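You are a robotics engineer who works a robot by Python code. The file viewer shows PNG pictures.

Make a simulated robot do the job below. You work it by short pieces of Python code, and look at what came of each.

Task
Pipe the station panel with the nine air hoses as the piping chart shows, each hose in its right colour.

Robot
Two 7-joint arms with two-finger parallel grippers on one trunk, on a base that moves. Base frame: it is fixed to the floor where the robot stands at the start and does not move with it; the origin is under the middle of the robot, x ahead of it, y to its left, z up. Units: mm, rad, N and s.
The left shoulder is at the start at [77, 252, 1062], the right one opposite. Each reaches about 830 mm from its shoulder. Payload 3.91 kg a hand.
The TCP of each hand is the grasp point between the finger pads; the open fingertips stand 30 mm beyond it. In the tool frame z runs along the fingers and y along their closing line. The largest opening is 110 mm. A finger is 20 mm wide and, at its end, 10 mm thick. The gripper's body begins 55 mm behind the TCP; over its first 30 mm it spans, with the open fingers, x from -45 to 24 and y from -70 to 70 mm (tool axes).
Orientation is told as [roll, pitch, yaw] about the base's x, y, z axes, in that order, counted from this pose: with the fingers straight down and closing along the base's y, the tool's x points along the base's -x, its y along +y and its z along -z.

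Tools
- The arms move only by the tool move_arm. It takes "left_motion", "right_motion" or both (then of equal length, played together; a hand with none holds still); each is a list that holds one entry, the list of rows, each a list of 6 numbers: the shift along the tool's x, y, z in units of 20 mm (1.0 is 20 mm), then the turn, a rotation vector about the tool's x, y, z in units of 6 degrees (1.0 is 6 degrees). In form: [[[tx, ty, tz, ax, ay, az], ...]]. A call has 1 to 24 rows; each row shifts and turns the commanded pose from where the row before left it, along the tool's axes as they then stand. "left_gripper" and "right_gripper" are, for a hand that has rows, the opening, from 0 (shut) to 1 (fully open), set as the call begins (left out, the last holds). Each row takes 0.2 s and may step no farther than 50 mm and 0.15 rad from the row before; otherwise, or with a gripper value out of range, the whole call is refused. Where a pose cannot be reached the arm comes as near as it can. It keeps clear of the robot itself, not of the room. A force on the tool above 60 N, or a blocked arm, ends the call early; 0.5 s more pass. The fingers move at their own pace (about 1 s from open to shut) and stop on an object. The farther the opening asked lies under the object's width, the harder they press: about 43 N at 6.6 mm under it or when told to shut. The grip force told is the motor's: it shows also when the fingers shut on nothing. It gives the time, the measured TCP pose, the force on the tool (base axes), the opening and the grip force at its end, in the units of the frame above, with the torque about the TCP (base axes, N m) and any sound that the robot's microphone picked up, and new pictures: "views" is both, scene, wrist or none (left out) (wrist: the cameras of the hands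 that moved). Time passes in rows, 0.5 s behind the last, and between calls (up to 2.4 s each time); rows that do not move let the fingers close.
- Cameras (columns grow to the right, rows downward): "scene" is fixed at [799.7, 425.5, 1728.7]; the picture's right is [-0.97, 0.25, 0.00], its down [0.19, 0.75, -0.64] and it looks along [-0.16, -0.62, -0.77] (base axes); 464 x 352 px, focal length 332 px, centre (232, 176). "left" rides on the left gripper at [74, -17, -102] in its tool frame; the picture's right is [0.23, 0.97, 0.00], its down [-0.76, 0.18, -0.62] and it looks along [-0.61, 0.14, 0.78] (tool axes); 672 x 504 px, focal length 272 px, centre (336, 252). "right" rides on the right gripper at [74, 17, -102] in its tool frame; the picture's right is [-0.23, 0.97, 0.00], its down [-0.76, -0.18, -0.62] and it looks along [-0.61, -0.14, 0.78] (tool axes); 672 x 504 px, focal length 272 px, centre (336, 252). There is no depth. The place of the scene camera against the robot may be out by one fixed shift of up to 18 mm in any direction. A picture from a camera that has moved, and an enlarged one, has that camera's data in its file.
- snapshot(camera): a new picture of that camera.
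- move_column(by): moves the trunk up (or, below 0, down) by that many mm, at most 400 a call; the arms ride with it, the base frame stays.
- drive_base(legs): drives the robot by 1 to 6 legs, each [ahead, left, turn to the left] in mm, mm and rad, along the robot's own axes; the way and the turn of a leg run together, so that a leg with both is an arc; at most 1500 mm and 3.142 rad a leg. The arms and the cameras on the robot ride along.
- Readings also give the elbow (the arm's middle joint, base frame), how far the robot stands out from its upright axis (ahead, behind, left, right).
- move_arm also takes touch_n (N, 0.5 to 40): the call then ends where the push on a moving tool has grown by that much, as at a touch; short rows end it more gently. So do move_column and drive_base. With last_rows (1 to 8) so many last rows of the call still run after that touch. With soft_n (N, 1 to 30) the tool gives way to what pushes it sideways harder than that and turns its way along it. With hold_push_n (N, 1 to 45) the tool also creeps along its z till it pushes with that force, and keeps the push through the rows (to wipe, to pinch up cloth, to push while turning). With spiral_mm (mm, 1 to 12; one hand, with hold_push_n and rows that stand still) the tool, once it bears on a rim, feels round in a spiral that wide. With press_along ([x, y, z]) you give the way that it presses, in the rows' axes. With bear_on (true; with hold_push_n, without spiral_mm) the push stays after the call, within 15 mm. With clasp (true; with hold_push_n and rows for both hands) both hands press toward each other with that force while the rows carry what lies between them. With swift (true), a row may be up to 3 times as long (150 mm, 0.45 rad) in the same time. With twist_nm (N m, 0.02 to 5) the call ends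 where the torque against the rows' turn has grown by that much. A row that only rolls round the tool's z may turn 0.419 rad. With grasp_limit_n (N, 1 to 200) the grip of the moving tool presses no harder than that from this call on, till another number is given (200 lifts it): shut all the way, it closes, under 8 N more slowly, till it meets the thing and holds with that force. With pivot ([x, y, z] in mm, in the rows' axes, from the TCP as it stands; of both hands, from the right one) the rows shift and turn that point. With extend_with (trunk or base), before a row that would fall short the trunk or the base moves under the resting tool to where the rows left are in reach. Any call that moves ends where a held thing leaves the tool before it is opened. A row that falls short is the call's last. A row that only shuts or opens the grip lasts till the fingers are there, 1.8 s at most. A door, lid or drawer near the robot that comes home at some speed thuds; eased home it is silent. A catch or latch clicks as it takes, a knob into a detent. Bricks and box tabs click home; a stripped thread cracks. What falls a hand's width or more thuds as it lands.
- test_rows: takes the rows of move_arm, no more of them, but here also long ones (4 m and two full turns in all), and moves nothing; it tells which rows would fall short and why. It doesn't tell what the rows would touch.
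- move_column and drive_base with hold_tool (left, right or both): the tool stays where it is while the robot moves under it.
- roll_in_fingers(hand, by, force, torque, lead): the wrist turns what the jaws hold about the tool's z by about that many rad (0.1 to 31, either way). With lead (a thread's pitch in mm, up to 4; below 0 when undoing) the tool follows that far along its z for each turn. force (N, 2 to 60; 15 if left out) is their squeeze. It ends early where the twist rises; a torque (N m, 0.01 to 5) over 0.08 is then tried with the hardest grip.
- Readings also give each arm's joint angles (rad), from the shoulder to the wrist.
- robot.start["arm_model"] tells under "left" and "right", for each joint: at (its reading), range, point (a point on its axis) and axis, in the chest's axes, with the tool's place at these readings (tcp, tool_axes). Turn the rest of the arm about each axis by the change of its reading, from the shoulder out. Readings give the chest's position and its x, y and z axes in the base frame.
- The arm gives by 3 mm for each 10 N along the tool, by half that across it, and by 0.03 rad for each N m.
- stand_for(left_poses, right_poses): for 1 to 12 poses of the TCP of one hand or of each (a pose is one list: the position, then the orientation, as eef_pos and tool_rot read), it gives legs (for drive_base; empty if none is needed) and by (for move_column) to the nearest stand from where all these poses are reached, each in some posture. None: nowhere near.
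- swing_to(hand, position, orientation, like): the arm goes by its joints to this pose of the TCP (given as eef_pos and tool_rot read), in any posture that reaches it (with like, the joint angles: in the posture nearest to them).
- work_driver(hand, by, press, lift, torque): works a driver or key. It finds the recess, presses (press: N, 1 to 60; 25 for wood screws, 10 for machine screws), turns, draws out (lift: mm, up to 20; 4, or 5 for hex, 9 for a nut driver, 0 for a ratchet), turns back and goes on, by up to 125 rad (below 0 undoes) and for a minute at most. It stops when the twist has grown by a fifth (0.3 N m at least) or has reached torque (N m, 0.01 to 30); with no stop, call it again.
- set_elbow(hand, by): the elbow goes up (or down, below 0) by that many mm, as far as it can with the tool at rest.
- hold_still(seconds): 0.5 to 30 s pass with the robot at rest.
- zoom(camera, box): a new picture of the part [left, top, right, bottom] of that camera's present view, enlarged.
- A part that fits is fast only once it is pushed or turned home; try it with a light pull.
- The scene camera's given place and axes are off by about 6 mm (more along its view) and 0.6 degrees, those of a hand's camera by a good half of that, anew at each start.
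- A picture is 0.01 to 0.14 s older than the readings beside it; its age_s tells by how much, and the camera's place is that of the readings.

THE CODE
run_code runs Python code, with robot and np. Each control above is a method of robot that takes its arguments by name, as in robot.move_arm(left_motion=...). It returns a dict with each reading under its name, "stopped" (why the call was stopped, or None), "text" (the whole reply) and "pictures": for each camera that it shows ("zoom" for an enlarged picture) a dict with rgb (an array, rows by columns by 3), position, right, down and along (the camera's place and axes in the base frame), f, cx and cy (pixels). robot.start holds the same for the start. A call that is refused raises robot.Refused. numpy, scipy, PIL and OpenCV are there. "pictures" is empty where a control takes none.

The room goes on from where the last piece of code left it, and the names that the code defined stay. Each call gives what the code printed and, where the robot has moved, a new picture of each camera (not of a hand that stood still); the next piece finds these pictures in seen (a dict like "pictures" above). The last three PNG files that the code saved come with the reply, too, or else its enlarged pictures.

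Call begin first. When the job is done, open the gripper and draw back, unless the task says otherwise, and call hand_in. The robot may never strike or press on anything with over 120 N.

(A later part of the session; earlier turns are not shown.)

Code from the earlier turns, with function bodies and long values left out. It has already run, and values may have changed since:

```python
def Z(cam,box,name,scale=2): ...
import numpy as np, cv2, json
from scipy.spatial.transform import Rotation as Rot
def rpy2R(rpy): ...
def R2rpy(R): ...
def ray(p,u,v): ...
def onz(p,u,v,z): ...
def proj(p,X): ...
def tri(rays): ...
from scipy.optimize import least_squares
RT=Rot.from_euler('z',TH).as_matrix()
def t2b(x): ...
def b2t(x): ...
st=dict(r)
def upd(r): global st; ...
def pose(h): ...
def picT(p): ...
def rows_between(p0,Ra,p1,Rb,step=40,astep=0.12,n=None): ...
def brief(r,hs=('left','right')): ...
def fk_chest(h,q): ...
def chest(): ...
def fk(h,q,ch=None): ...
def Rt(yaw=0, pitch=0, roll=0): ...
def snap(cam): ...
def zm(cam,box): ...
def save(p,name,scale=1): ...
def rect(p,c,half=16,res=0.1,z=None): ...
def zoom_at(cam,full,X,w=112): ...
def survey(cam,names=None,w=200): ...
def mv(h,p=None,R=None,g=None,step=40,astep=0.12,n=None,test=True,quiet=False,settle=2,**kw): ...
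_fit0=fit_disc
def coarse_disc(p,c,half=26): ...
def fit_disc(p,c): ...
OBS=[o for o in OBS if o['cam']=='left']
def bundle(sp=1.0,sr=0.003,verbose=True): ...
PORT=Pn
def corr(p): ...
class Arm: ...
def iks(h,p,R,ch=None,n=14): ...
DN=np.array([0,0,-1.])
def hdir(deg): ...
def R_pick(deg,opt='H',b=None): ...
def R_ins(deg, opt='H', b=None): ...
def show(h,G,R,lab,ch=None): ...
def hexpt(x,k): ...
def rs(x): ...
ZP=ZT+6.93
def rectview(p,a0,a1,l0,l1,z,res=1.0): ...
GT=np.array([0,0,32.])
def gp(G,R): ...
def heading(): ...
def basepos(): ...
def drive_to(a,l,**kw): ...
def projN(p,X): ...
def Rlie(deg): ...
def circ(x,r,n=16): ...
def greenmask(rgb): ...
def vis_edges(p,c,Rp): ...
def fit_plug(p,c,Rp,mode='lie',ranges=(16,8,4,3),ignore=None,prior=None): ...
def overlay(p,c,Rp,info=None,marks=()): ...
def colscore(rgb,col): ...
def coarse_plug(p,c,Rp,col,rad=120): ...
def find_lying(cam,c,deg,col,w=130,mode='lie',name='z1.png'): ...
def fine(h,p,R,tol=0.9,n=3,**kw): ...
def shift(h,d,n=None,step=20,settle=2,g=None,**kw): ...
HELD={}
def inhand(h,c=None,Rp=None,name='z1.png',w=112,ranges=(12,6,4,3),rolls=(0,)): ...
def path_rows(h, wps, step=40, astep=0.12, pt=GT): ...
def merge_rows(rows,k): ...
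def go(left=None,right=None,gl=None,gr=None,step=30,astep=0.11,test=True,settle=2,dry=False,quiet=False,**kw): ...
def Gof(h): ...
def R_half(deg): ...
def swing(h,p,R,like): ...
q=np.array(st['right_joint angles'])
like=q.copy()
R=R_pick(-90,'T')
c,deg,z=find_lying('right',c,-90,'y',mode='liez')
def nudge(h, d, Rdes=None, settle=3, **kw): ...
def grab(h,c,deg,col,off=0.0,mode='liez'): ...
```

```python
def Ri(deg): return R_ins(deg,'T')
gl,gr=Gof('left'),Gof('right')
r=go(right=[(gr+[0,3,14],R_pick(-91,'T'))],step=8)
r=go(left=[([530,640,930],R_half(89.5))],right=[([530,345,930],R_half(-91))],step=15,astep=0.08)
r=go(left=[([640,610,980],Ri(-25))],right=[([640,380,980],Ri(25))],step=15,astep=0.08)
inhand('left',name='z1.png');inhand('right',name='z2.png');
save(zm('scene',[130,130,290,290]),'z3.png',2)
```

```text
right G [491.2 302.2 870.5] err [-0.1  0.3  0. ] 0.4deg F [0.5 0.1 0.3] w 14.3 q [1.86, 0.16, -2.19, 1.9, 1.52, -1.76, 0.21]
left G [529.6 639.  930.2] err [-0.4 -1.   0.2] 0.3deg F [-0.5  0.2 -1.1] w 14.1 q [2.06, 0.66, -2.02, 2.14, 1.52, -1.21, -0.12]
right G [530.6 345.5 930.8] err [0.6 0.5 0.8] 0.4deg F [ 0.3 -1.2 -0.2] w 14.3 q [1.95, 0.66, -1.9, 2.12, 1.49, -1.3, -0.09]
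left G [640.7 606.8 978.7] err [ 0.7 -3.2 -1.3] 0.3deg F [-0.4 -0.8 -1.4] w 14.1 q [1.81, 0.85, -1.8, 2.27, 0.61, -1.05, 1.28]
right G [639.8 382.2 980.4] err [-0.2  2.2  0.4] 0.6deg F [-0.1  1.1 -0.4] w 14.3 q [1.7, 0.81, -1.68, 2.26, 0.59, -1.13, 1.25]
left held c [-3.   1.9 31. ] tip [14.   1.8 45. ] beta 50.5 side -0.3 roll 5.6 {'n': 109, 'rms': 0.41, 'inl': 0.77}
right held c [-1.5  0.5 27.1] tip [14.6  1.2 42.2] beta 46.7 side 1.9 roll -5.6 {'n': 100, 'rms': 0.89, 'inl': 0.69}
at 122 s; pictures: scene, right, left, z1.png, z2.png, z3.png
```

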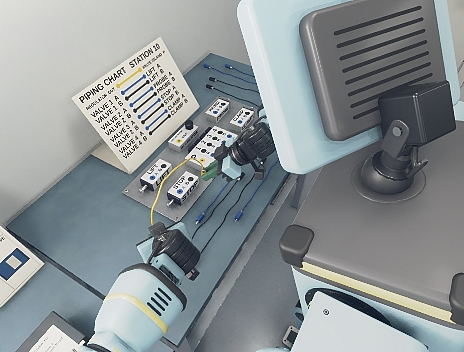

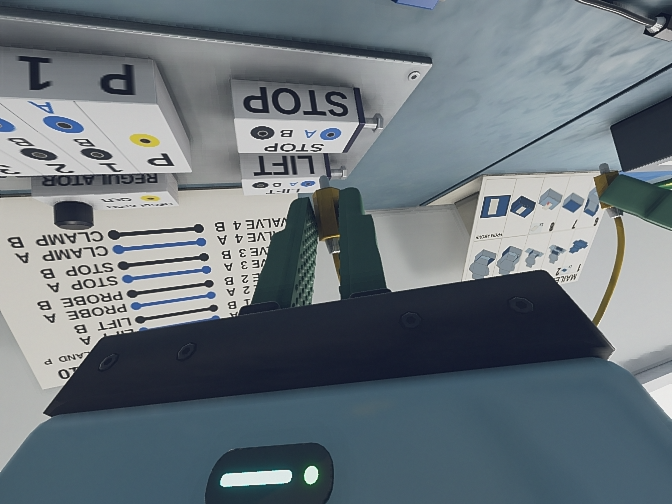

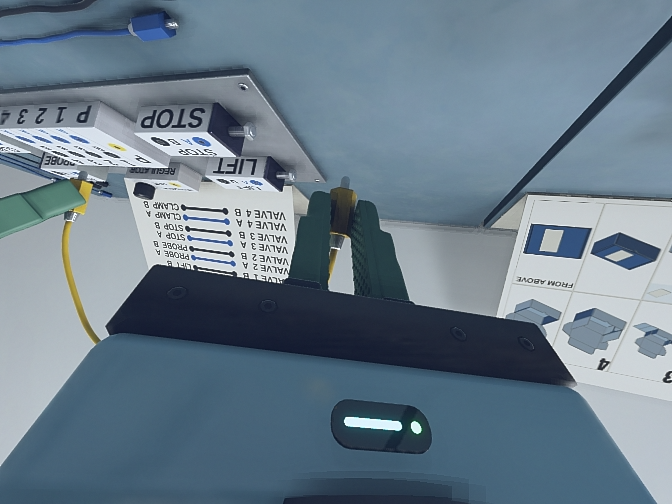

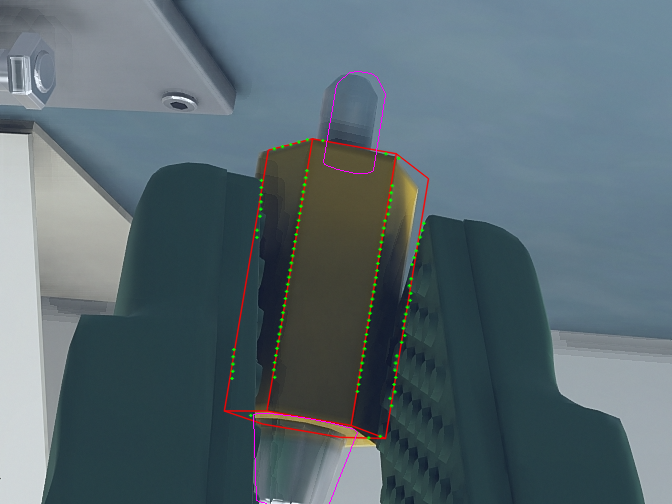

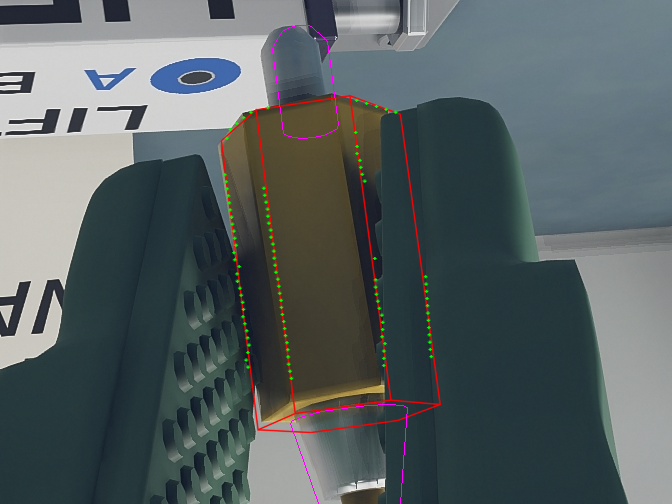

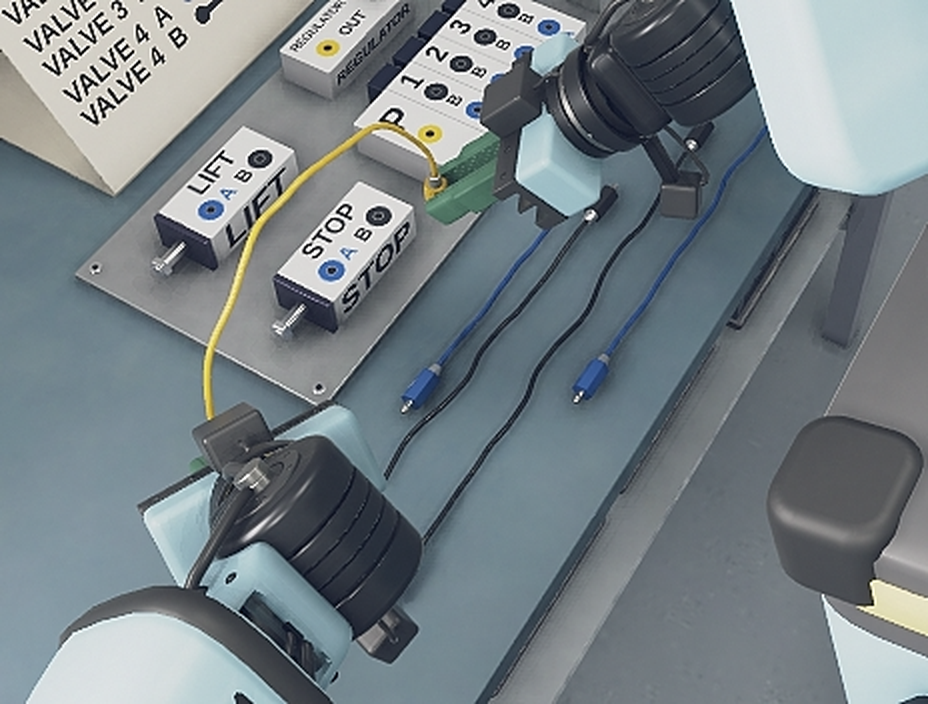

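```python
def finger_mask(z,h,far=True):
    tp,tR=z['tool'];w=st[h+'_gripper_width'];sn=-1 if h=='left' else 1;y0={'left':0.3,'right':0.5}[h]
    m=np.zeros(z['rgb'].shape[:2],np.uint8)
    box=np.array([[x,y0+sn*y,zz] for x in(-11,11) for y in(w/2-0.3,w/2+18) for zz in(-40,30.8)])
    cv2.fillConvexPoly(m,cv2.convexHull(projN(z,box@tR.T+tp).astype(np.int32)),1)
    return m
def inhand(h,c=None,Rp=None,name='z1.png',w=112,ranges=(7,4,3,3),rolls=(0,),keep=True,betas=(0,)):
    tp,tR=pose(h)
    if c is None: c=tp+tR@HELD[h][0];Rp=tR@HELD[h][1]
    else: ranges=(12,6,4,3)
    full=corr(snap(h));z=corr(zoom_at(h,full,c+3*Rp[:,0],w));best=None;m=finger_mask(z,h)
    for ro in rolls:
      for be in betas:
        Q=Rot.from_rotvec(tR[:,1]*np.radians(be)).as_matrix();pv=tp+tR@[-6,0,26]
        o=fit_plug(z,pv+Q@(c-pv),Q@Rp@Rot.from_euler('x',ro,degrees=True).as_matrix(),'free',ranges=ranges,prior=(1,10,4,4),ignore=m)
        sc=o[2]['n']*o[2].get('inl',0)
        if best is None or sc>best[0]: best=(sc,o)
    c,Rp,info=best[1]
    H=(tR.T@(c-tp),tR.T@Rp);u=H[1][:,0]
    if keep: HELD[h]=H
    print(h,'held c',H[0],'tip',H[0]+22*u,'beta %.1f side %.1f roll %.1f'%(np.degrees(np.arctan2(u[0],u[2])),np.degrees(np.arcsin(u[1])),(np.degrees(np.arctan2(H[1][1,2],H[1][1,1]))+30)%60-30),{k:round(v,2) for k,v in info.items() if k!='pts'})
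    im=overlay(z,c,Rp,info);im[(cv2.dilate(m,np.ones((3,3),np.uint8))-m)>0]=(255,255,0)
    if name: save(im,name)
    return im
RH0=R_pick(0,'T').T@Rlie(0)
HELD['left']=(np.array([-0.6,1.4,29.3]),RH0);HELD['right']=(np.array([-3.3,1.1,27.6]),RH0)
inhand('left',name='z1.png');inhand('right',name='z2.png');
fl=corr(snap('left'));fr=corr(snap('right'))
ims=[]
for h,o,f in(('left','right',fr),('right','left',fl)):
    tp,tR=pose(h);c=tp+tR@HELD[h][0];z=corr(zoom_at(o,f,c,112));ims.append(overlay(z,c,tR@HELD[h][1]))
save(np.hstack(ims),'z3.png')
```

```text
left held c [-0.9  1.3 29.3] tip [14.8  1.6 44.7] beta 45.3 side 0.7 roll 4.1 {'n': 83, 'rms': 0.47, 'inl': 0.88}
right held c [-2.9  0.9 28. ] tip [12.9  1.4 43.4] beta 45.7 side 1.1 roll 2.2 {'n': 61, 'rms': 0.54, 'inl': 0.9}
at 122 s; pictures: z1.png, z2.png, z3.png
```

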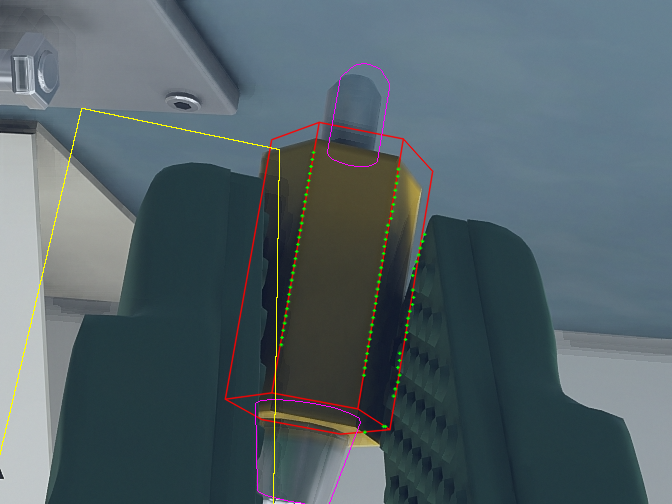

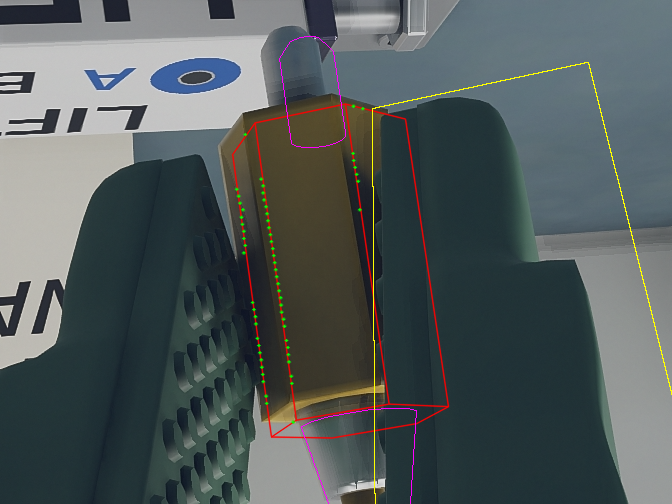

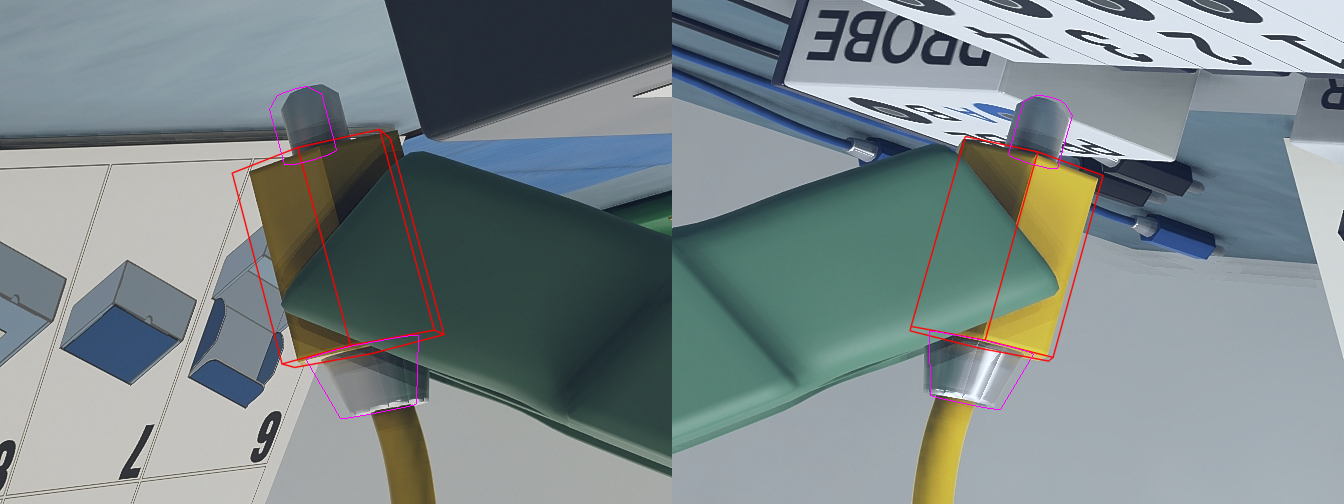

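```python
seenv=set()
for o in OBS:
    if (o['cam'],o['view']) in seenv: continue
    seenv.add((o['cam'],o['view']));tp,tR=o['tool'];print(o['cam'],np.round(tR.T@(o['pos']-tp),2).tolist(),np.round(Rot.from_matrix(tR.T@o['C']).as_rotvec(),4).tolist())
r=robot.snapshot(camera='left');print(r.keys(),r['text'])
for h in('left','right'):
    f=snap(h);tp,tR=f['tool'];print(np.round(tR.T@(f['position']-tp),2).tolist(),np.round(Rot.from_matrix(tR.T@np.array([f['right'],f['down'],f['along']]).T).as_rotvec(),4).tolist())
```

```text
left [72.3, -17.23, -101.44] [-0.5694, -0.4504, 1.2878]
left [71.43, -17.78, -99.96] [-0.566, -0.4487, 1.2896]
left [73.95, -16.61, -101.91] [-0.5688, -0.4512, 1.287]
left [74.92, -17.41, -102.02] [-0.5665, -0.4513, 1.2896]
left [74.01, -15.33, -99.59] [-0.5679, -0.45, 1.2869]
left [76.05, -15.97, -100.82] [-0.566, -0.4524, 1.2877]
left [73.22, -17.24, -100.44] [-0.5673, -0.4504, 1.2862]
right [73.45, 18.78, -102.09] [-0.4767, -0.6019, 1.7233]
right [74.35, 18.71, -103.73] [-0.4793, -0.6018, 1.7226]
right [74.76, 18.2, -102.94] [-0.4788, -0.603, 1.7203]
right [75.15, 17.87, -102.3] [-0.4811, -0.6024, 1.7197]
right [73.18, 17.62, -102.35] [-0.4783, -0.6032, 1.7256]
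right [74.03, 15.68, -102.3] [-0.4772, -0.6038, 1.7238]
right [75.39, 16.46, -101.9] [-0.4777, -0.6036, 1.7238]
right [74.13, 16.65, -102.07] [-0.479, -0.6043, 1.7226]
dict_keys(['stopped', 'text', 'taken', 'pictures']) taken
[72.85, -16.41, -103.38] [-0.5657, -0.4485, 1.2885]
[74.15, 16.53, -101.1] [-0.4772, -0.601, 1.7224]
at 122 s; pictures: none, as the robot has not moved
```

```python
MOUNT={}
for h,sy in(('left',-17),('right',17)):
    Rs=Rot.from_matrix([o['tool'][1].T@o['C'] for o in OBS if o['cam']==h]).mean().as_matrix()
    MOUNT[h]=(np.array([74.,sy,-102]),Rs)
def with_tool(p,cam):
    p['cam']=cam
    if cam!='scene':
        C=Rot.from_matrix(np.array([p['right'],p['down'],p['along']]).T).as_matrix();tR=C@MOUNT[cam][1].T
        p['tool']=(p['position']-tR@MOUNT[cam][0],tR)
    return p
def snap(cam): return with_tool(picT(robot.snapshot(camera=cam)['pictures'][cam]),cam)
def zm(cam,box): return with_tool(picT(robot.zoom(camera=cam,box=[float(b) for b in box])['pictures']['zoom']),cam)
def inhand(h,c=None,Rp=None,name='z1.png',w=112,ranges=(9,5,3,3),rolls=(0,),keep=True,betas=(0,),prior=(1,10,4,4)):
    full=corr(snap(h));tp,tR=full['tool']
    z=corr(zoom_at(h,full,tp+tR@[1,0,32],w));tp,tR=z['tool']
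    if c is None: c=tp+tR@HELD[h][0];Rp=tR@HELD[h][1]
    else: c=tp+tR@c;Rp=tR@Rp;ranges=(18,10,5,3,3)
    best=None;m=finger_mask(z,h)
    for ro in rolls:
      for be in betas:
        Q=Rot.from_rotvec(tR[:,1]*np.radians(be)).as_matrix();pv=tp+tR@[-6,0,26]
        o=fit_plug(z,pv+Q@(c-pv),Q@Rp@Rot.from_euler('x',ro,degrees=True).as_matrix(),'free',ranges=ranges,prior=prior,ignore=m)
        sc=o[2]['n']*o[2].get('inl',0)
        if best is None or sc>best[0]: best=(sc,o)
    c,Rp,info=best[1]
    H=(tR.T@(c-tp),tR.T@Rp);u=H[1][:,0]
    if keep: HELD[h]=H
    print(h,'held c',H[0],'tip',H[0]+22*u,'beta %.1f side %.1f roll %.1f'%(np.degrees(np.arctan2(u[0],u[2])),np.degrees(np.arcsin(u[1])),(np.degrees(np.arctan2(H[1][1,2],H[1][1,1]))+30)%60-30),{k:round(v,2) for k,v in info.items() if k!='pts'})
    im=overlay(z,c,Rp,info);im[(cv2.dilate(m,np.ones((3,3),np.uint8))-m)>0]=(255,255,0)
    if name: save(im,name)
    return im
inhand('left',np.array([-0.6,0,29.3]),RH0,name='z1.png');inhand('right',np.array([-3.3,0,27.6]),RH0,name='z2.png');
```

```text
left held c [-1.   0.8 29.3] tip [15.7  0.8 43.6] beta 49.3 side 0.0 roll 4.1 {'n': 86, 'rms': 0.4, 'inl': 0.91}
right held c [-2.7 -0.4 28.9] tip [14.6 -0.3 42.5] beta 51.8 side 0.2 roll -4.7 {'n': 88, 'rms': 0.52, 'inl': 0.9}
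at 122 s; pictures: z1.png, z2.png
```

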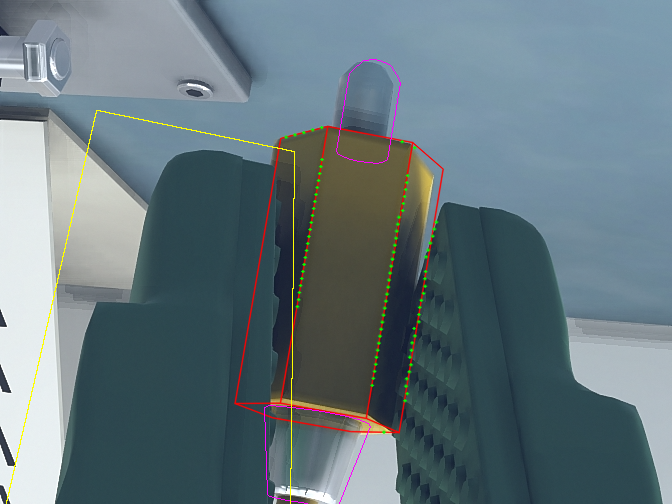

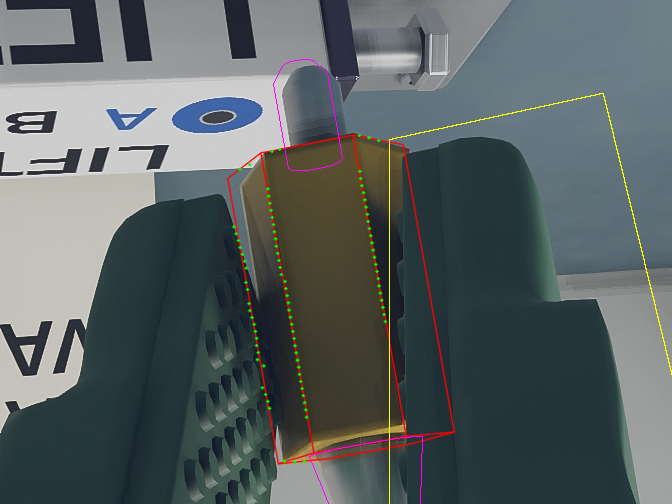

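```python
def finger_mask(z,h):
    tp,tR=z['tool'];w=st[h+'_gripper_width'];sn=-1 if h=='left' else 1;y0={'left':-0.3,'right':0.3}[h]
    m=np.zeros(z['rgb'].shape[:2],np.uint8)
    box=np.array([[x,y0+sn*y,zz] for x in(-10,10) for y in(w/2+0.2,w/2+18) for zz in(-40,30)])
    cv2.fillConvexPoly(m,cv2.convexHull(projN(z,box@tR.T+tp).astype(np.int32)),1)
    box=np.array([[x,y0-sn*y,zz] for x in(-3,10) for y in(w/2+0.2,w/2+18) for zz in(-40,30)])
    cv2.fillConvexPoly(m,cv2.convexHull(projN(z,box@tR.T+tp).astype(np.int32)),1)
    return m
inhand('left',np.array([-0.6,0,29.3]),RH0,name='z1.png',prior=(1,.3,.3,1));inhand('right',np.array([-3.3,0,27.6]),RH0,name='z2.png',prior=(1,.3,.3,1));
```

```text
left held c [-1.3  0.2 29.4] tip [14.2  0.3 44.9] beta 45.0 side 0.3 roll -0.9 {'n': 76, 'rms': 0.03, 'inl': 0.92}
right held c [-3.6 -0.  30.2] tip [12.  -0.1 45.8] beta 45.0 side -0.3 roll 0.1 {'n': 88, 'rms': 0.41, 'inl': 0.9}
at 122 s; pictures: z1.png, z2.png
```

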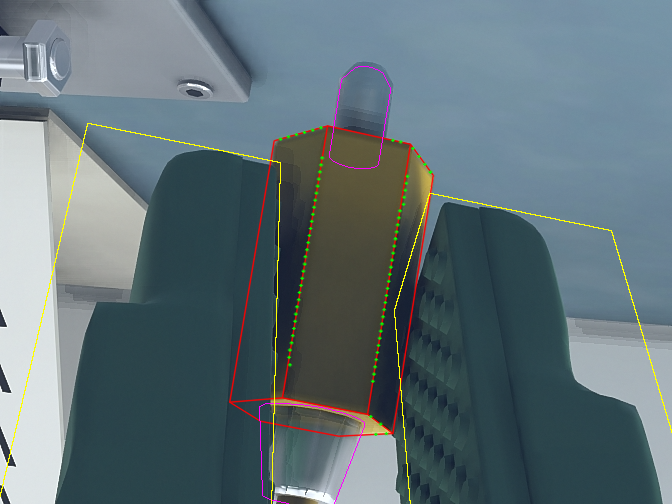

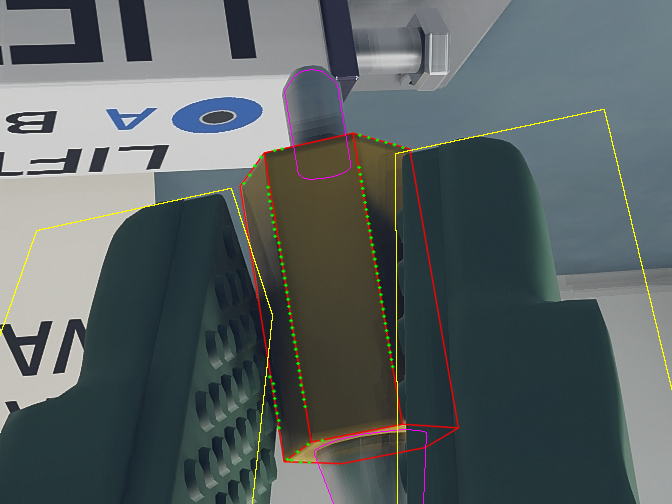

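```python
HELD['right']=(HELD['right'][0]+0.8*np.array([.707,0,-.707]),HELD['right'][1])
r=drive_to(160,290)
def R_for(h,deg):
    # tool rotation that stands the held plug upright, fingers heading deg
    R=Ri(deg);u=R@HELD[h][1][:,0];ax=np.cross(u,DN)
    return Rot.from_rotvec(ax).as_matrix()@R
def tipT(h): return HELD[h][0]+22*HELD[h][1][:,0]
def at_port(h,k,deg,up,da=0,dl=0):
    R=R_for(h,deg);return (PORT[k]+[da,dl,up]-R@tipT(h)+R@GT,R)
go(left=[([740,430,980],Ri(-25))],right=[([760,220,975],Ri(10)),at_port('right','OUT',10,20)],step=15)
def locate(h,ks,w=170,verbose=True):
    full=corr(snap(h));zs=[];ob=[]
    for k in ks:
        u,v=proj(full,PORT[k])
        if not(10<u<662 and 10<v<290) or (PORT[k]-full['position'])@full['along']<20: continue
        z=None
        for q in zs:
            if all(0<a<672 and 0<b<504 for a,b in projN(q,PORT[k]+np.array([[14,14,0],[14,-14,0],[-14,14,0],[-14,-14,0]]))): z=q
        if z is None: z=corr(zoom_at(h,full,PORT[k],w));zs.append(z)
        o=_fit0(z,coarse_disc(z,PORT[k],half=17))
        if o is not None: ob.append((k,o[0],o[1]))
    pos=full['position'];tp,tR=full['tool'];pe,Re=pose(h)
    def rs(x):
        Q=Rot.from_rotvec(x[3:]/1000).as_matrix();e=[x[:3]/0.8,(tp+x[:3]-pe)/0.8,x[3:]/1.2]
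        pc=tp+x[:3]+Q@(pos-tp)
        for k,X,rad in ob:
            d=Q@(X-pos);d/=np.linalg.norm(d);v=PORT[k]-pc
            e.append(np.cross(d,v)/0.15)
        return np.concatenate(e)
    s=least_squares(rs,np.zeros(6),loss='soft_l1')
    if verbose: print('  ports',[k for k,*_ in ob],'dpos',s.x[:3],'eef-cam',pe-tp,'drot',s.x[3:],'res %.2f'%(np.abs(s.fun[9:]).max()*0.15 if ob else -1))
    return tp+s.x[:3],Rot.from_rotvec(s.x[3:]/1000).as_matrix()@tR,full
def near_ports(k,n=5): return sorted(PORT,key=lambda j:np.linalg.norm(PORT[j]-PORT[k]))[:n]
def tipview(h,k,name='z1.png',w=112):
    full=corr(snap(h));tp,tR=full['tool'];z=corr(zoom_at(h,full,tp+tR@(tipT(h)-6*HELD[h][1][:,0]),w));tp,tR=z['tool']
    im=overlay(z,tp+tR@HELD[h][0],tR@HELD[h][1])
    im=im[::-1,::-1].copy()
    if name: save(im,name)
    return im
tp,tR,f=locate('right',near_ports('OUT',7));print('tip-port',tp+tR@tipT('right')-PORT['OUT'])
tipview('right','OUT');
```

```text
base [163.5 289.4] 0.004 stop None
left G [741.1 426.9 980. ] err [ 1.1 -3.1 -0. ] 0.3deg F [ 0.   0.6 -0.3] w 14.1 q [1.84, 0.78, -1.79, 1.93, 0.8, -0.84, 1.05]
right G [849.  232.3 930. ] err [-0.4 -0.5 -0.4] 0.3deg F [ 0.4  0.4 -0.6] w 14.3 q [1.65, 0.32, -1.64, 1.33, 0.68, -0.95, 1.16]
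  ports ['OUT', 'LIFTB'] dpos [ 0.3 -1.5 -0.4] eef-cam [-0.3 -1.6 -1. ] drot [-0.7 -0.2  0.1] res 0.09
tip-port [ 0.2 -0.6 20.3]
at 128 s; pictures: scene, right, left, z1.png
```

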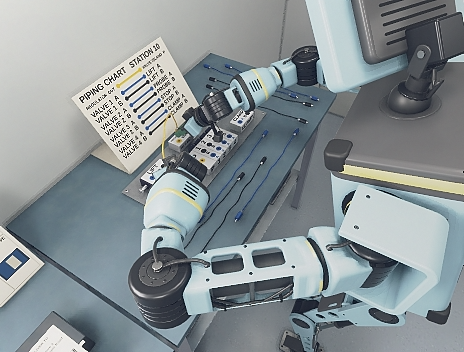

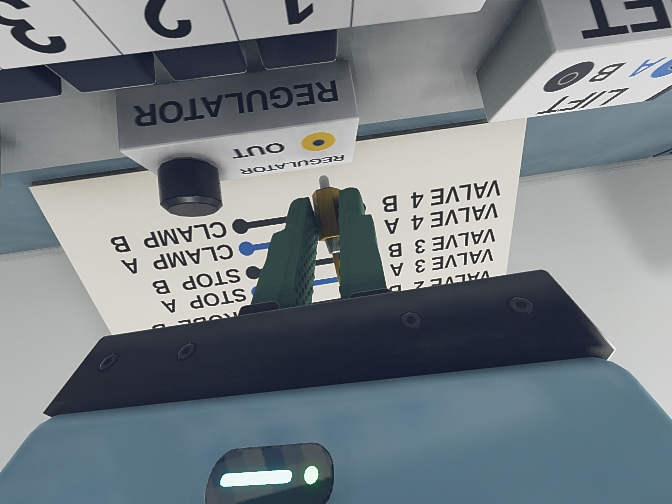

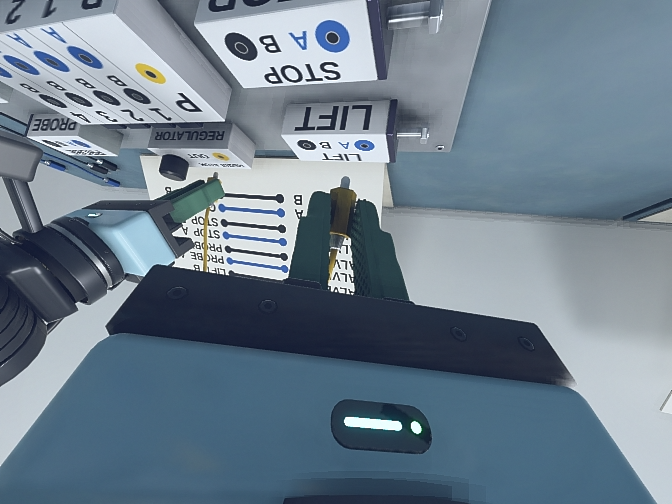

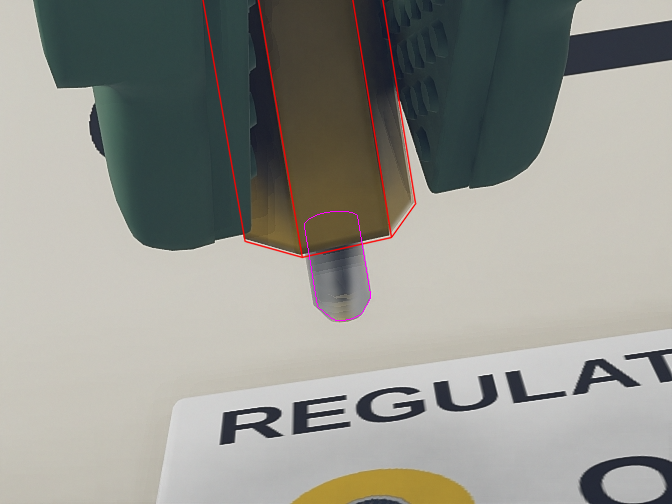

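```python
def align(h,k,up=3,tol=0.6,n=3):
    for i in range(n):
        tp,tR,f=locate(h,near_ports(k,7),verbose=True);e=tp+tR@tipT(h)-PORT[k];u=tR@HELD[h][1][:,0]
        print('tip-port',e,'lean',np.degrees(u[:2]))
        if np.linalg.norm(e[:2])<tol and abs(e[2]-up)<2: break
        shift(h,np.array([0,0,up])-e,step=8,settle=3)
    return e
e=align('right','OUT')
im1=tipview('right','OUT',None)
r=shift('right',[0,0,-e[2]-10],n=14,settle=0,touch_n=4);print(r['text'])
tp,tR,f=locate('right',near_ports('OUT',7));print('tip-port',tp+tR@tipT('right')-PORT['OUT'])
save(np.hstack([im1,tipview('right','OUT',None)]),'z1.png')
```

```text
ports ['OUT', 'LIFTB'] dpos [ 0.3 -1.5 -0.4] eef-cam [-0.3 -1.6 -1. ] drot [-0.7 -0.2  0.1] res 0.09
tip-port [ 0.2 -0.6 20.3] lean [ 0.1 -0.2]
  ports ['OUT', 'LIFTB'] dpos [ 0.9 -0.8 -0. ] eef-cam [-0.4 -1.1 -0.1] drot [-1.  -0.3 -0. ] res 0.13
tip-port [-0.9  0.2  1.6] lean [-0.1  0.2]
  ports ['OUT', 'LIFTB'] dpos [ 0.2 -0.3  0.3] eef-cam [ 0.2 -0.6 -0.2] drot [-0.5 -0.2  0.2] res 0.12
tip-port [ 1.  -0.   3.1] lean [-0.1  0.2]
clock: 133.7
left_eef_pos: [819.3, -198.4, 1002.4]
left_tool_rot: [-0.001, -0.78, -1.221]
left_ft_force: [-0.5, 0.7, -0.3]
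left_ft_torque: [-0.01, 0.04, 0.03]
left_gripper_width: 14.1
left_finger_force: 42.8
left_joint angles: [1.845, 0.785, -1.794, 1.934, 0.799, -0.838, 1.047]
left_elbow: [854.2, 216.1, 1206.3]
right_eef_pos: [747.5, -420.7, 930.0]
right_tool_rot: [0.008, -0.794, -0.614]
right_ft_force: [2.9, -1.8, -1.1]
right_ft_torque: [-0.08, -0.08, -0.02]
right_gripper_width: 14.3
right_finger_force: 42.8
right_joint angles: [1.604, 0.314, -1.641, 1.309, 0.63, -0.922, 1.183]
right_elbow: [339.4, -387.0, 1133.1]
right joints allow a turn about the tool's z of: [2.793, -4.887]
trunk travel left (down, up): [-473.0, 42.0]
robot x, y, heading: [319.7, 89.7, -0.778]
stands out: [694.0, 280.0, 536.0, 396.0]
chest position: [329.4, 78.1, 1223.6]
chest axes: [[0.6821, -0.6721, -0.2881], [0.7019, 0.7123, 0.0], [0.2052, -0.2022, 0.9576]]
stopped in row 10 (right hand): the force on the tool changed by as much as was asked; the commanded pose now lies on the row's line, as far along as the tool got
  ports ['OUT', 'LIFTB'] dpos [ 0.4 -0.6  0.8] eef-cam [ 0.3 -0.8  0.5] drot [-0.7 -0.2  0.2] res 0.17
tip-port [ 0.1 -0.2 -2.5]
at 134 s; pictures: scene, right, z1.png
```

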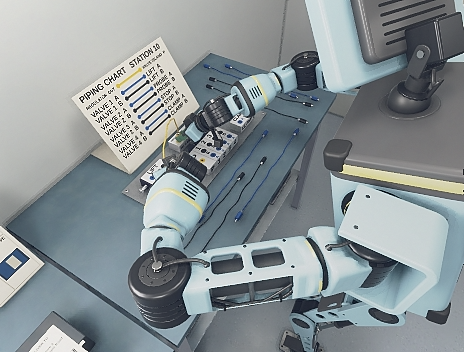

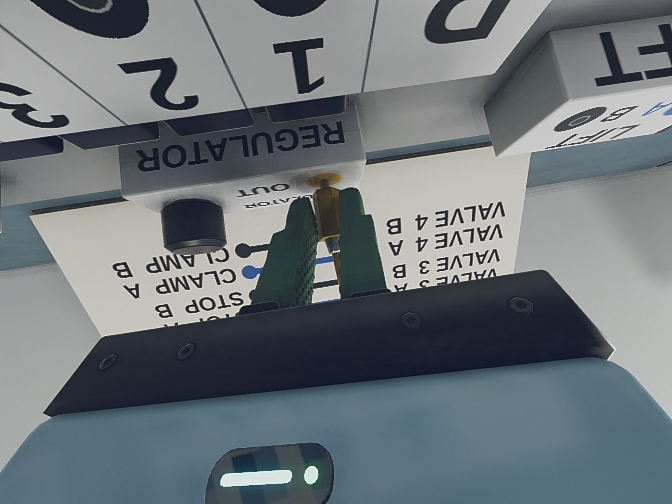

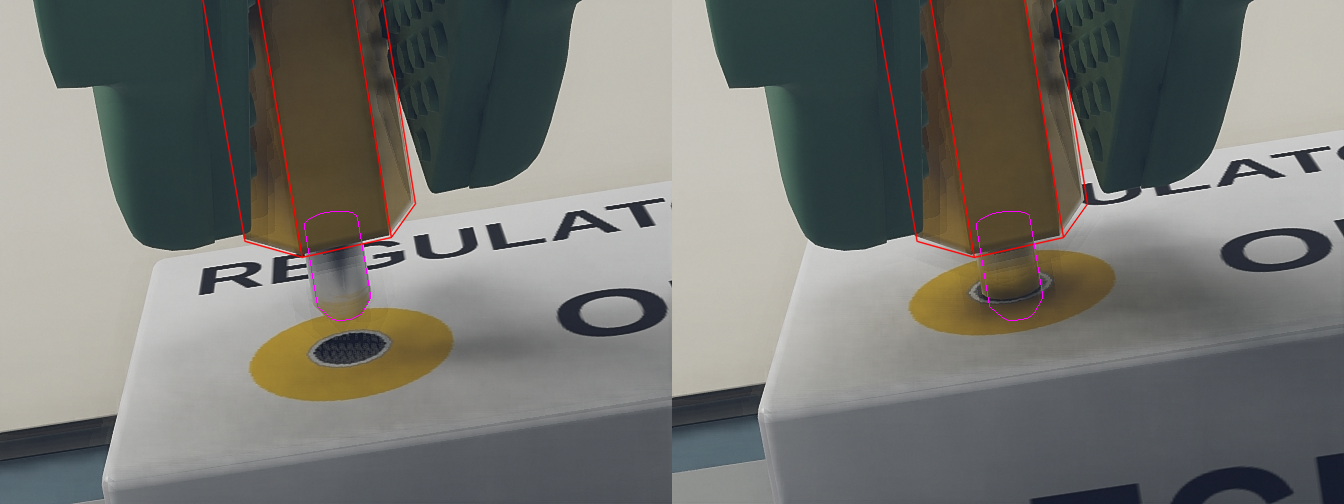

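```python
def snd(r):
    return [l for l in r['text'].split('\n') if 'sound' in l.lower() or 'click' in l.lower() or 'heard' in l.lower() or 'thud' in l.lower()]
def tipe(h,k): p,R=pose(h);return p+R@tipT(h)-PORT[k]
r=shift('right',[0.5,0,0],n=1,settle=3);print(tipe('right','OUT'),b2t(st['right_ft_force']))
for i in range(8):
    r=shift('right',[0,0,-1.5],n=1,settle=3);F=b2t(st['right_ft_force']);print(tipe('right','OUT'),F,snd(r),r['stopped'])
    if np.linalg.norm(F)>18 or snd(r): break
print(r['text'])
tipview('right','OUT');
```

```text
[-0.1 -0.3 -2.8] [ 1.4 -1.7  0.8]
[-0.  -0.3 -2.7] [ 2.  -2.3  2.2] [] None
[ 0.  -0.4 -3. ] [ 0.1 -2.4  3.3] [] None
[-0.6 -0.7 -5.3] [ 0.1 -0.8  5.8] [] None
[-0.6 -0.7 -5.7] [ 0.2 -2.2  6.4] [] None
[-1.6 -0.3 -5.4] [ 0.2 -3.3  8.7] [] None
[-1.5 -0.4 -5.8] [ 0.9 -2.1 10. ] [] None
[-0.4 -0.1 -5.7] [-1.1 -3.2 11.9] [] None
[-1.6 -1.2 -8.8] [ 2.  -2.8  9.4] ['heard: snap'] None
clock: 141.8
left_eef_pos: [819.3, -197.7, 1004.1]
left_tool_rot: [0.001, -0.782, -1.221]
left_ft_force: [0.4, -0.5, 0.1]
left_mean force: [0.04, -0.32, -0.29]
left_ft_torque: [0.0, 0.02, -0.01]
left_gripper_width: 14.1
left_finger_force: 43.1
left_joint angles: [1.845, 0.785, -1.794, 1.934, 0.799, -0.838, 1.047]
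left_elbow: [854.2, 216.1, 1206.3]
right_eef_pos: [745.4, -419.8, 923.7]
right_tool_rot: [0.008, -0.806, -0.615]
right_ft_force: [-0.5, -3.4, 9.4]
right_mean force: [-0.47, -2.66, 9.26]
right_ft_torque: [-0.21, -0.16, -0.06]
right_gripper_width: 14.3
right_finger_force: 42.5
right_joint angles: [1.587, 0.309, -1.639, 1.299, 0.602, -0.911, 1.196]
right_elbow: [336.4, -388.6, 1125.3]
right joints allow a turn about the tool's z of: [2.793, -4.887]
trunk travel left (down, up): [-473.0, 42.0]
robot x, y, heading: [319.7, 89.7, -0.778]
stands out: [694.0, 280.0, 536.0, 394.0]
chest position: [329.0, 78.7, 1223.9]
chest axes: [[0.6824, -0.6723, -0.2871], [0.7019, 0.7123, 0.0001], [0.2044, -0.2016, 0.9579]]
heard: snap
at 142 s; pictures: scene, right, z1.png
```

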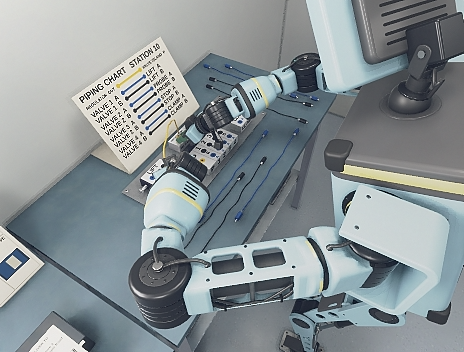

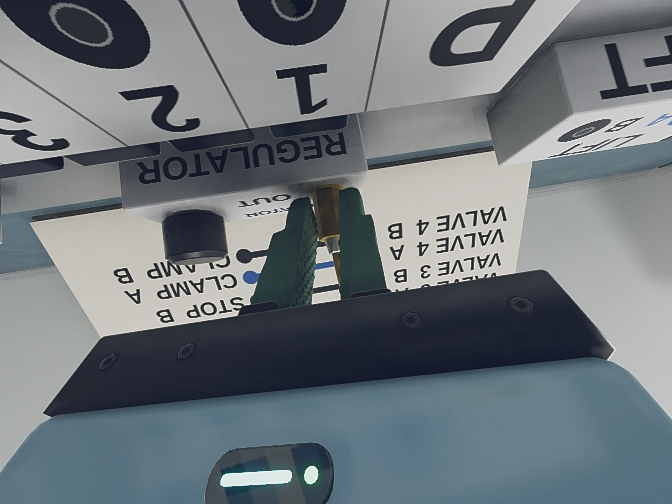

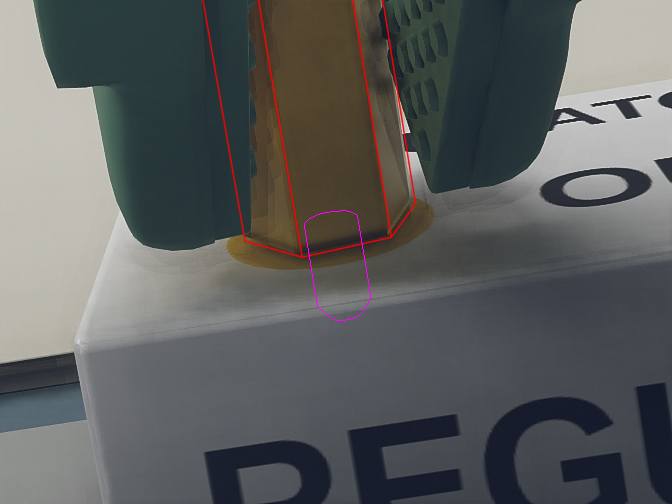

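```python
for d in [-2,-2,4,4,2,2,2,2,2]:
    r=shift('right',[0,0,d],n=1,settle=4);F=b2t(st['right_mean force']);print(d,tipe('right','OUT'),F,snd(r),r['stopped'])
    if F[2]<-3.5: break
tipview('right','OUT');
```

```text
-2 [ -0.7   0.6 -10.3] [ 0.4 -3.4 10.4] [] None
-2 [ -0.7   0.7 -10.4] [-0.7 -4.2 14.7] [] None
4 [ -0.8   0.7 -10.4] [-0.2 -2.1  8.1] [] None
4 [ -0.8   0.8 -10.4] [ 0.7 -0.8  1.6] [] None
2 [ -0.9   0.7 -10.4] [ 0.1  0.2 -2.9] [] None
2 [-0.9 -1.9 -9.7] [ 1.6 -0.1 -8.8] [] None
at 148 s; pictures: scene, z1.png
```

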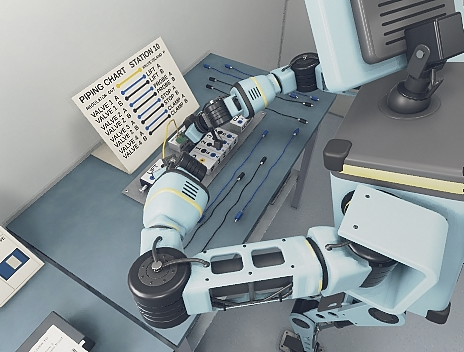

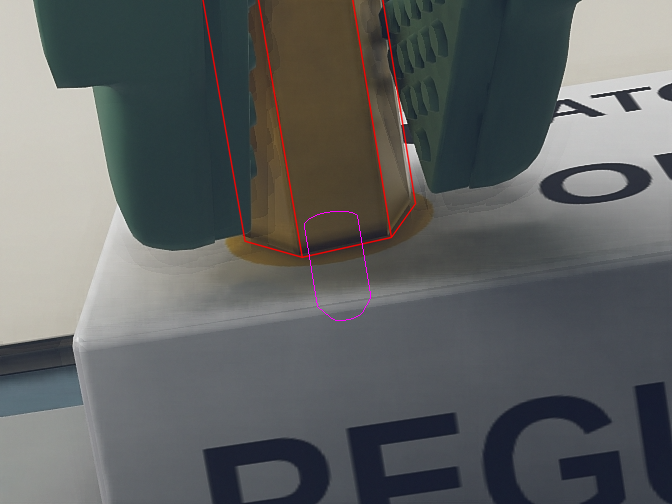

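```python
def unload(h):
    for i in range(4):
        F=b2t(st[h+'_mean force']) if st.get(h+'_mean force') is not None else b2t(st[h+'_ft_force'])
        if np.linalg.norm(F)<2.2: break
        shift(h,F*[0.25,0.25,0.45],n=1,settle=4)
    print('unloaded',F)
def release(h,g=0.22,back=45):
    unload(h)
    shift(h,[0,0,0],n=3,g=g);p,R=pose(h);print('opened',st[h+'_gripper_width'],b2t(st[h+'_ft_force']))
    r=shift(h,-back*R[:,2],step=8,touch_n=6);print('back',Gof(h),b2t(st[h+'_ft_force']),r['stopped'],snd(r))
    if r['stopped']: raise RuntimeError('touch on retreat')
release('right')
go(right=[([720,150,990],Ri(20)),([650,40,1000],Ri(30))],step=20)
go(left=[([700,330,960],Ri(-20)),at_port('left','P',-20,18)],step=12)
e=align('left','P');tipview('left','P');
```

```text
unloaded [0.8 0.3 1.1]
opened 24.3 [-0.3 -0.1 -0.4]
back [816.9 227.4 934.2] [ 0.4 -0.9  0.6] None []
right G [650.7  41.3 999.7] err [ 0.7  1.3 -0.3] 0.4deg F [-0.7 -0.3 -0.3] w 24.3 q [1.75, 1.28, -1.66, 2.25, 0.95, -0.77, 0.69]
left G [729.2 269.8 927.9] err [ 2.  -0.2 -1.4] 0.2deg F [-0.1 -0.8  0.5] w 14.1 q [1.67, 0.32, -1.75, 1.72, 0.57, -1.09, 1.37]
  ports ['P', 'V1A', 'V1B', 'V2A', 'V2B', 'STOPB', 'V3A'] dpos [-0.8 -0.5  0.4] eef-cam [-1.8  0.1  0.4] drot [-0.9  0.1  0. ] res 0.04
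tip-port [ 3.1 -0.9 16.7] lean [-0.   0.1]
  ports ['P', 'V1A', 'V1B', 'V2A', 'V2B', 'STOPB', 'V3A'] dpos [0.2 1.4 0.1] eef-cam [-1.4  1.3 -0. ] drot [-1.5  0.   0.4] res 0.06
tip-port [-0.3  0.5  2.8] lean [-0.   0.1]
  ports ['P', 'V1A', 'V1B', 'V2A', 'V2B', 'STOPB', 'V3A'] dpos [0.6 0.2 1. ] eef-cam [ 0.2 -0.1  1.1] drot [-0.6 -0.1 -0. ] res 0.06
tip-port [ 0.1 -0.5  2.9] lean [-0.1  0.1]
at 165 s; pictures: scene, right, left, z1.png
```

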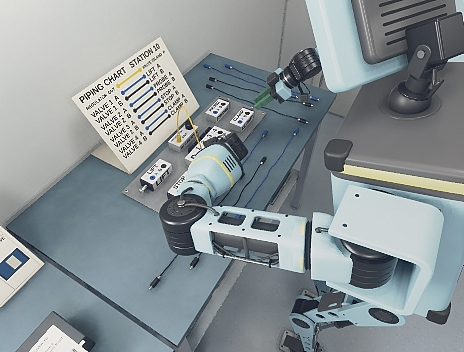

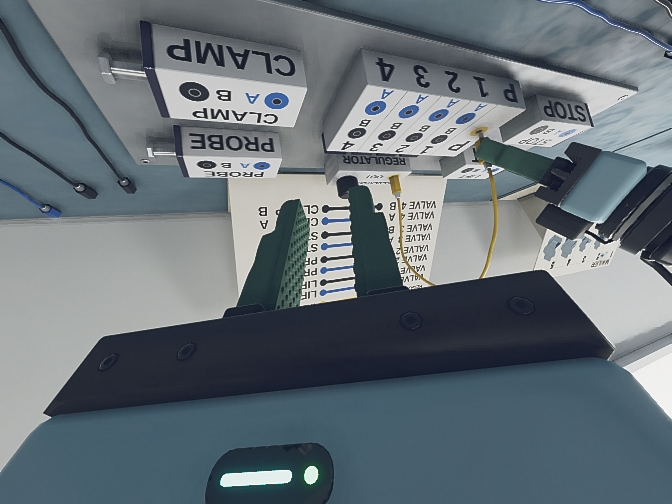

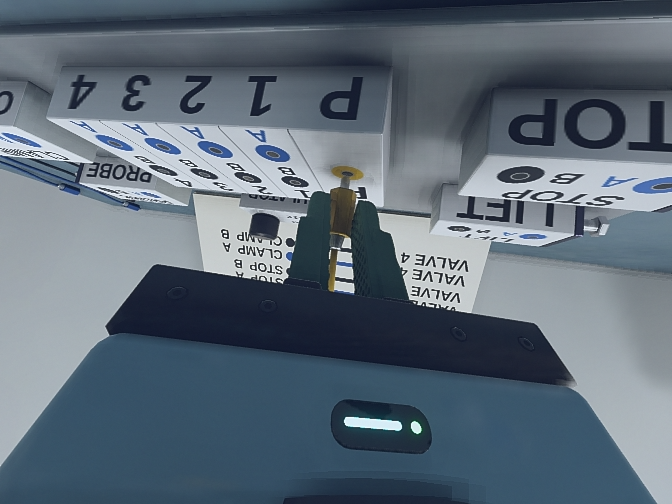

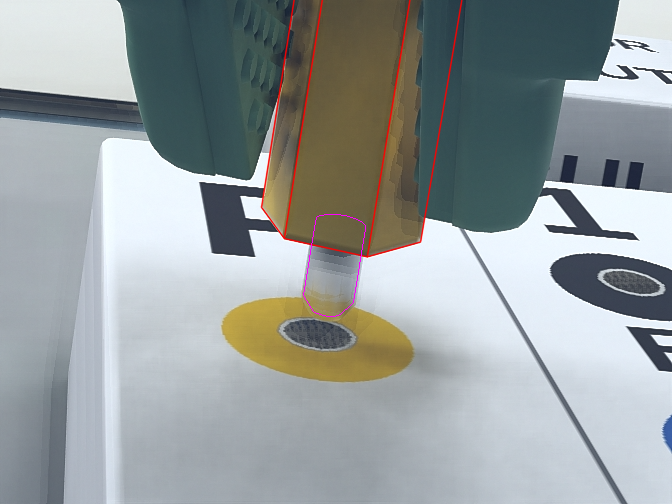

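```python
def Fm(h): return b2t(st[h+'_mean force'])
def vis_e(h,k): tp,tR,f=locate(h,[j for j in near_ports(k,7) if j!=k and j not in DONE],verbose=False);return tp+tR@tipT(h)-PORT[k]
DONE=['OUT']
def seat(h,k,e,name='z2.png'):
    r=shift(h,[0,0,-e[2]-7],n=10,settle=0,touch_n=4);shift(h,[0,0,0],n=3,settle=0)
    e=vis_e(h,k);print('first touch',e,Fm(h),bool(r['stopped']))
    if e[2]>-1.3: tipview(h,k,name);raise RuntimeError('on the rim?')
    heard=False
    for i in range(14):
        F=Fm(h);lat=np.clip(F[:2]*0.12,-0.6,0.6)*(np.abs(F[:2])>1.5)
        r=shift(h,[lat[0],lat[1],-2.0],n=1,settle=4);F=Fm(h)
        if snd(r): print('  ',snd(r),F)
        heard|=any('snap' in s for s in snd(r))
        if r['stopped'] or F[2]>24 or (heard and F[2]>11): break
    e=vis_e(h,k);print('pushed',e,F,'snap',heard)
    if not heard: tipview(h,k,name);raise RuntimeError('no snap')
    shift(h,[0,0,F[2]*0.5],n=2,settle=4)
    for i in range(8):
        if Fm(h)[2]<-3: break
        r=shift(h,[0,0,1.3],n=1,settle=4)
        if snd(r): print('  ',snd(r))
    e2=vis_e(h,k);print('pulled',e2,Fm(h));tipview(h,k,name)
    if Fm(h)[2]>-3 or e2[2]>-7.5: raise RuntimeError('pull test failed')
    DONE.append(k)
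seat('left','P',e)
release('left')
go(left=[([630,330,990],Ri(-20))],step=20)
```

```text
first touch [-0.6  0.8 -0.2] [ 0.4 -0.5  0.6] True
Traceback (most recent call last):
  File "code42", line 26, in <module>
    seat('left','P',e)
    ~~~~^^^^^^^^^^^^^^
  File "code42", line 8, in seat
    if e[2]>-1.3: tipview(h,k,name);raise RuntimeError('on the rim?')
                                    ^^^^^^^^^^^^^^^^^^^^^^^^^^^^^^^^^
RuntimeError: on the rim?
at 167 s; pictures: scene, left, z2.png
```

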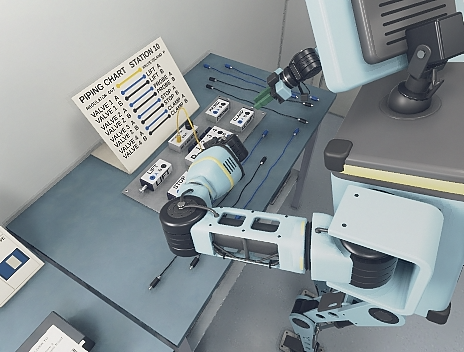

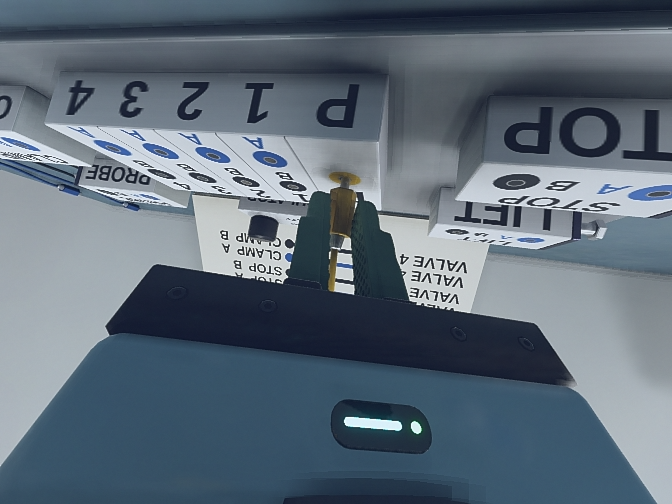

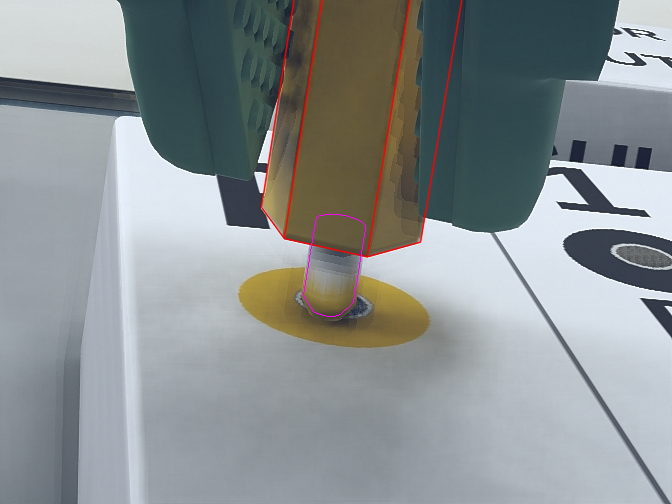

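```python
shift('left',[0.8,-0.6,0.3],n=1,settle=3);print(vis_e('left','P'),Fm('left'))
def spiral(h,N=17,mm=3,rows=5):
    p,R=pose(h)
    return upd(robot.move_arm(**{h+'_motion':[[[0.]*6]*rows]},hold_push_n=N,spiral_mm=mm,press_along=[float(x) for x in R.T@DN]))
r=spiral('left');print(r['text'])
print(vis_e('left','P'));tipview('left','P');
```

```text
[ 1.   0.2 -0.1] [ 1.  -0.9  0.3]
clock: 171.3
left_eef_pos: [695.1, -299.5, 924.2]
left_tool_rot: [-0.003, -0.805, -1.129]
left_ft_force: [-1.6, -0.3, 1.3]
left_mean force: [-0.08, -0.66, 7.46]
left_ft_torque: [-0.02, 0.03, 0.0]
left_gripper_width: 14.1
left_finger_force: 43.0
left_joint angles: [1.623, 0.314, -1.772, 1.709, 0.482, -1.07, 1.41]
left_elbow: [796.3, 77.1, 1133.7]
right_eef_pos: [468.6, -423.2, 1022.8]
right_tool_rot: [-0.003, -0.782, -0.259]
right_ft_force: [-0.1, 0.2, -0.9]
right_mean force: [0.01, 0.06, -0.04]
right_ft_torque: [0.0, 0.02, -0.04]
right_gripper_width: 24.3
right_finger_force: 0.0
right_joint angles: [1.754, 1.281, -1.66, 2.251, 0.953, -0.773, 0.691]
right_elbow: [35.2, -422.7, 1203.9]
left joints allow a turn about the tool's z of: [5.236, -2.793]
the left tool went since the first touch: [-0.2, 0.0, -6.6]
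trunk travel left (down, up): [-473.0, 42.0]
robot x, y, heading: [319.7, 89.7, -0.778]
stands out: [575.0, 280.0, 390.0, 630.0]
chest position: [328.9, 80.1, 1223.5]
chest axes: [[0.6822, -0.6724, -0.2874], [0.702, 0.7122, 0.0], [0.2046, -0.2017, 0.9578]]
heard: snap
stopped in row 5 (left hand): it sank and bears again, or is held from two sides; the commanded pose is now the measured one
[ 1.2  0.  -9.1]
at 171 s; pictures: scene, left, z1.png
```

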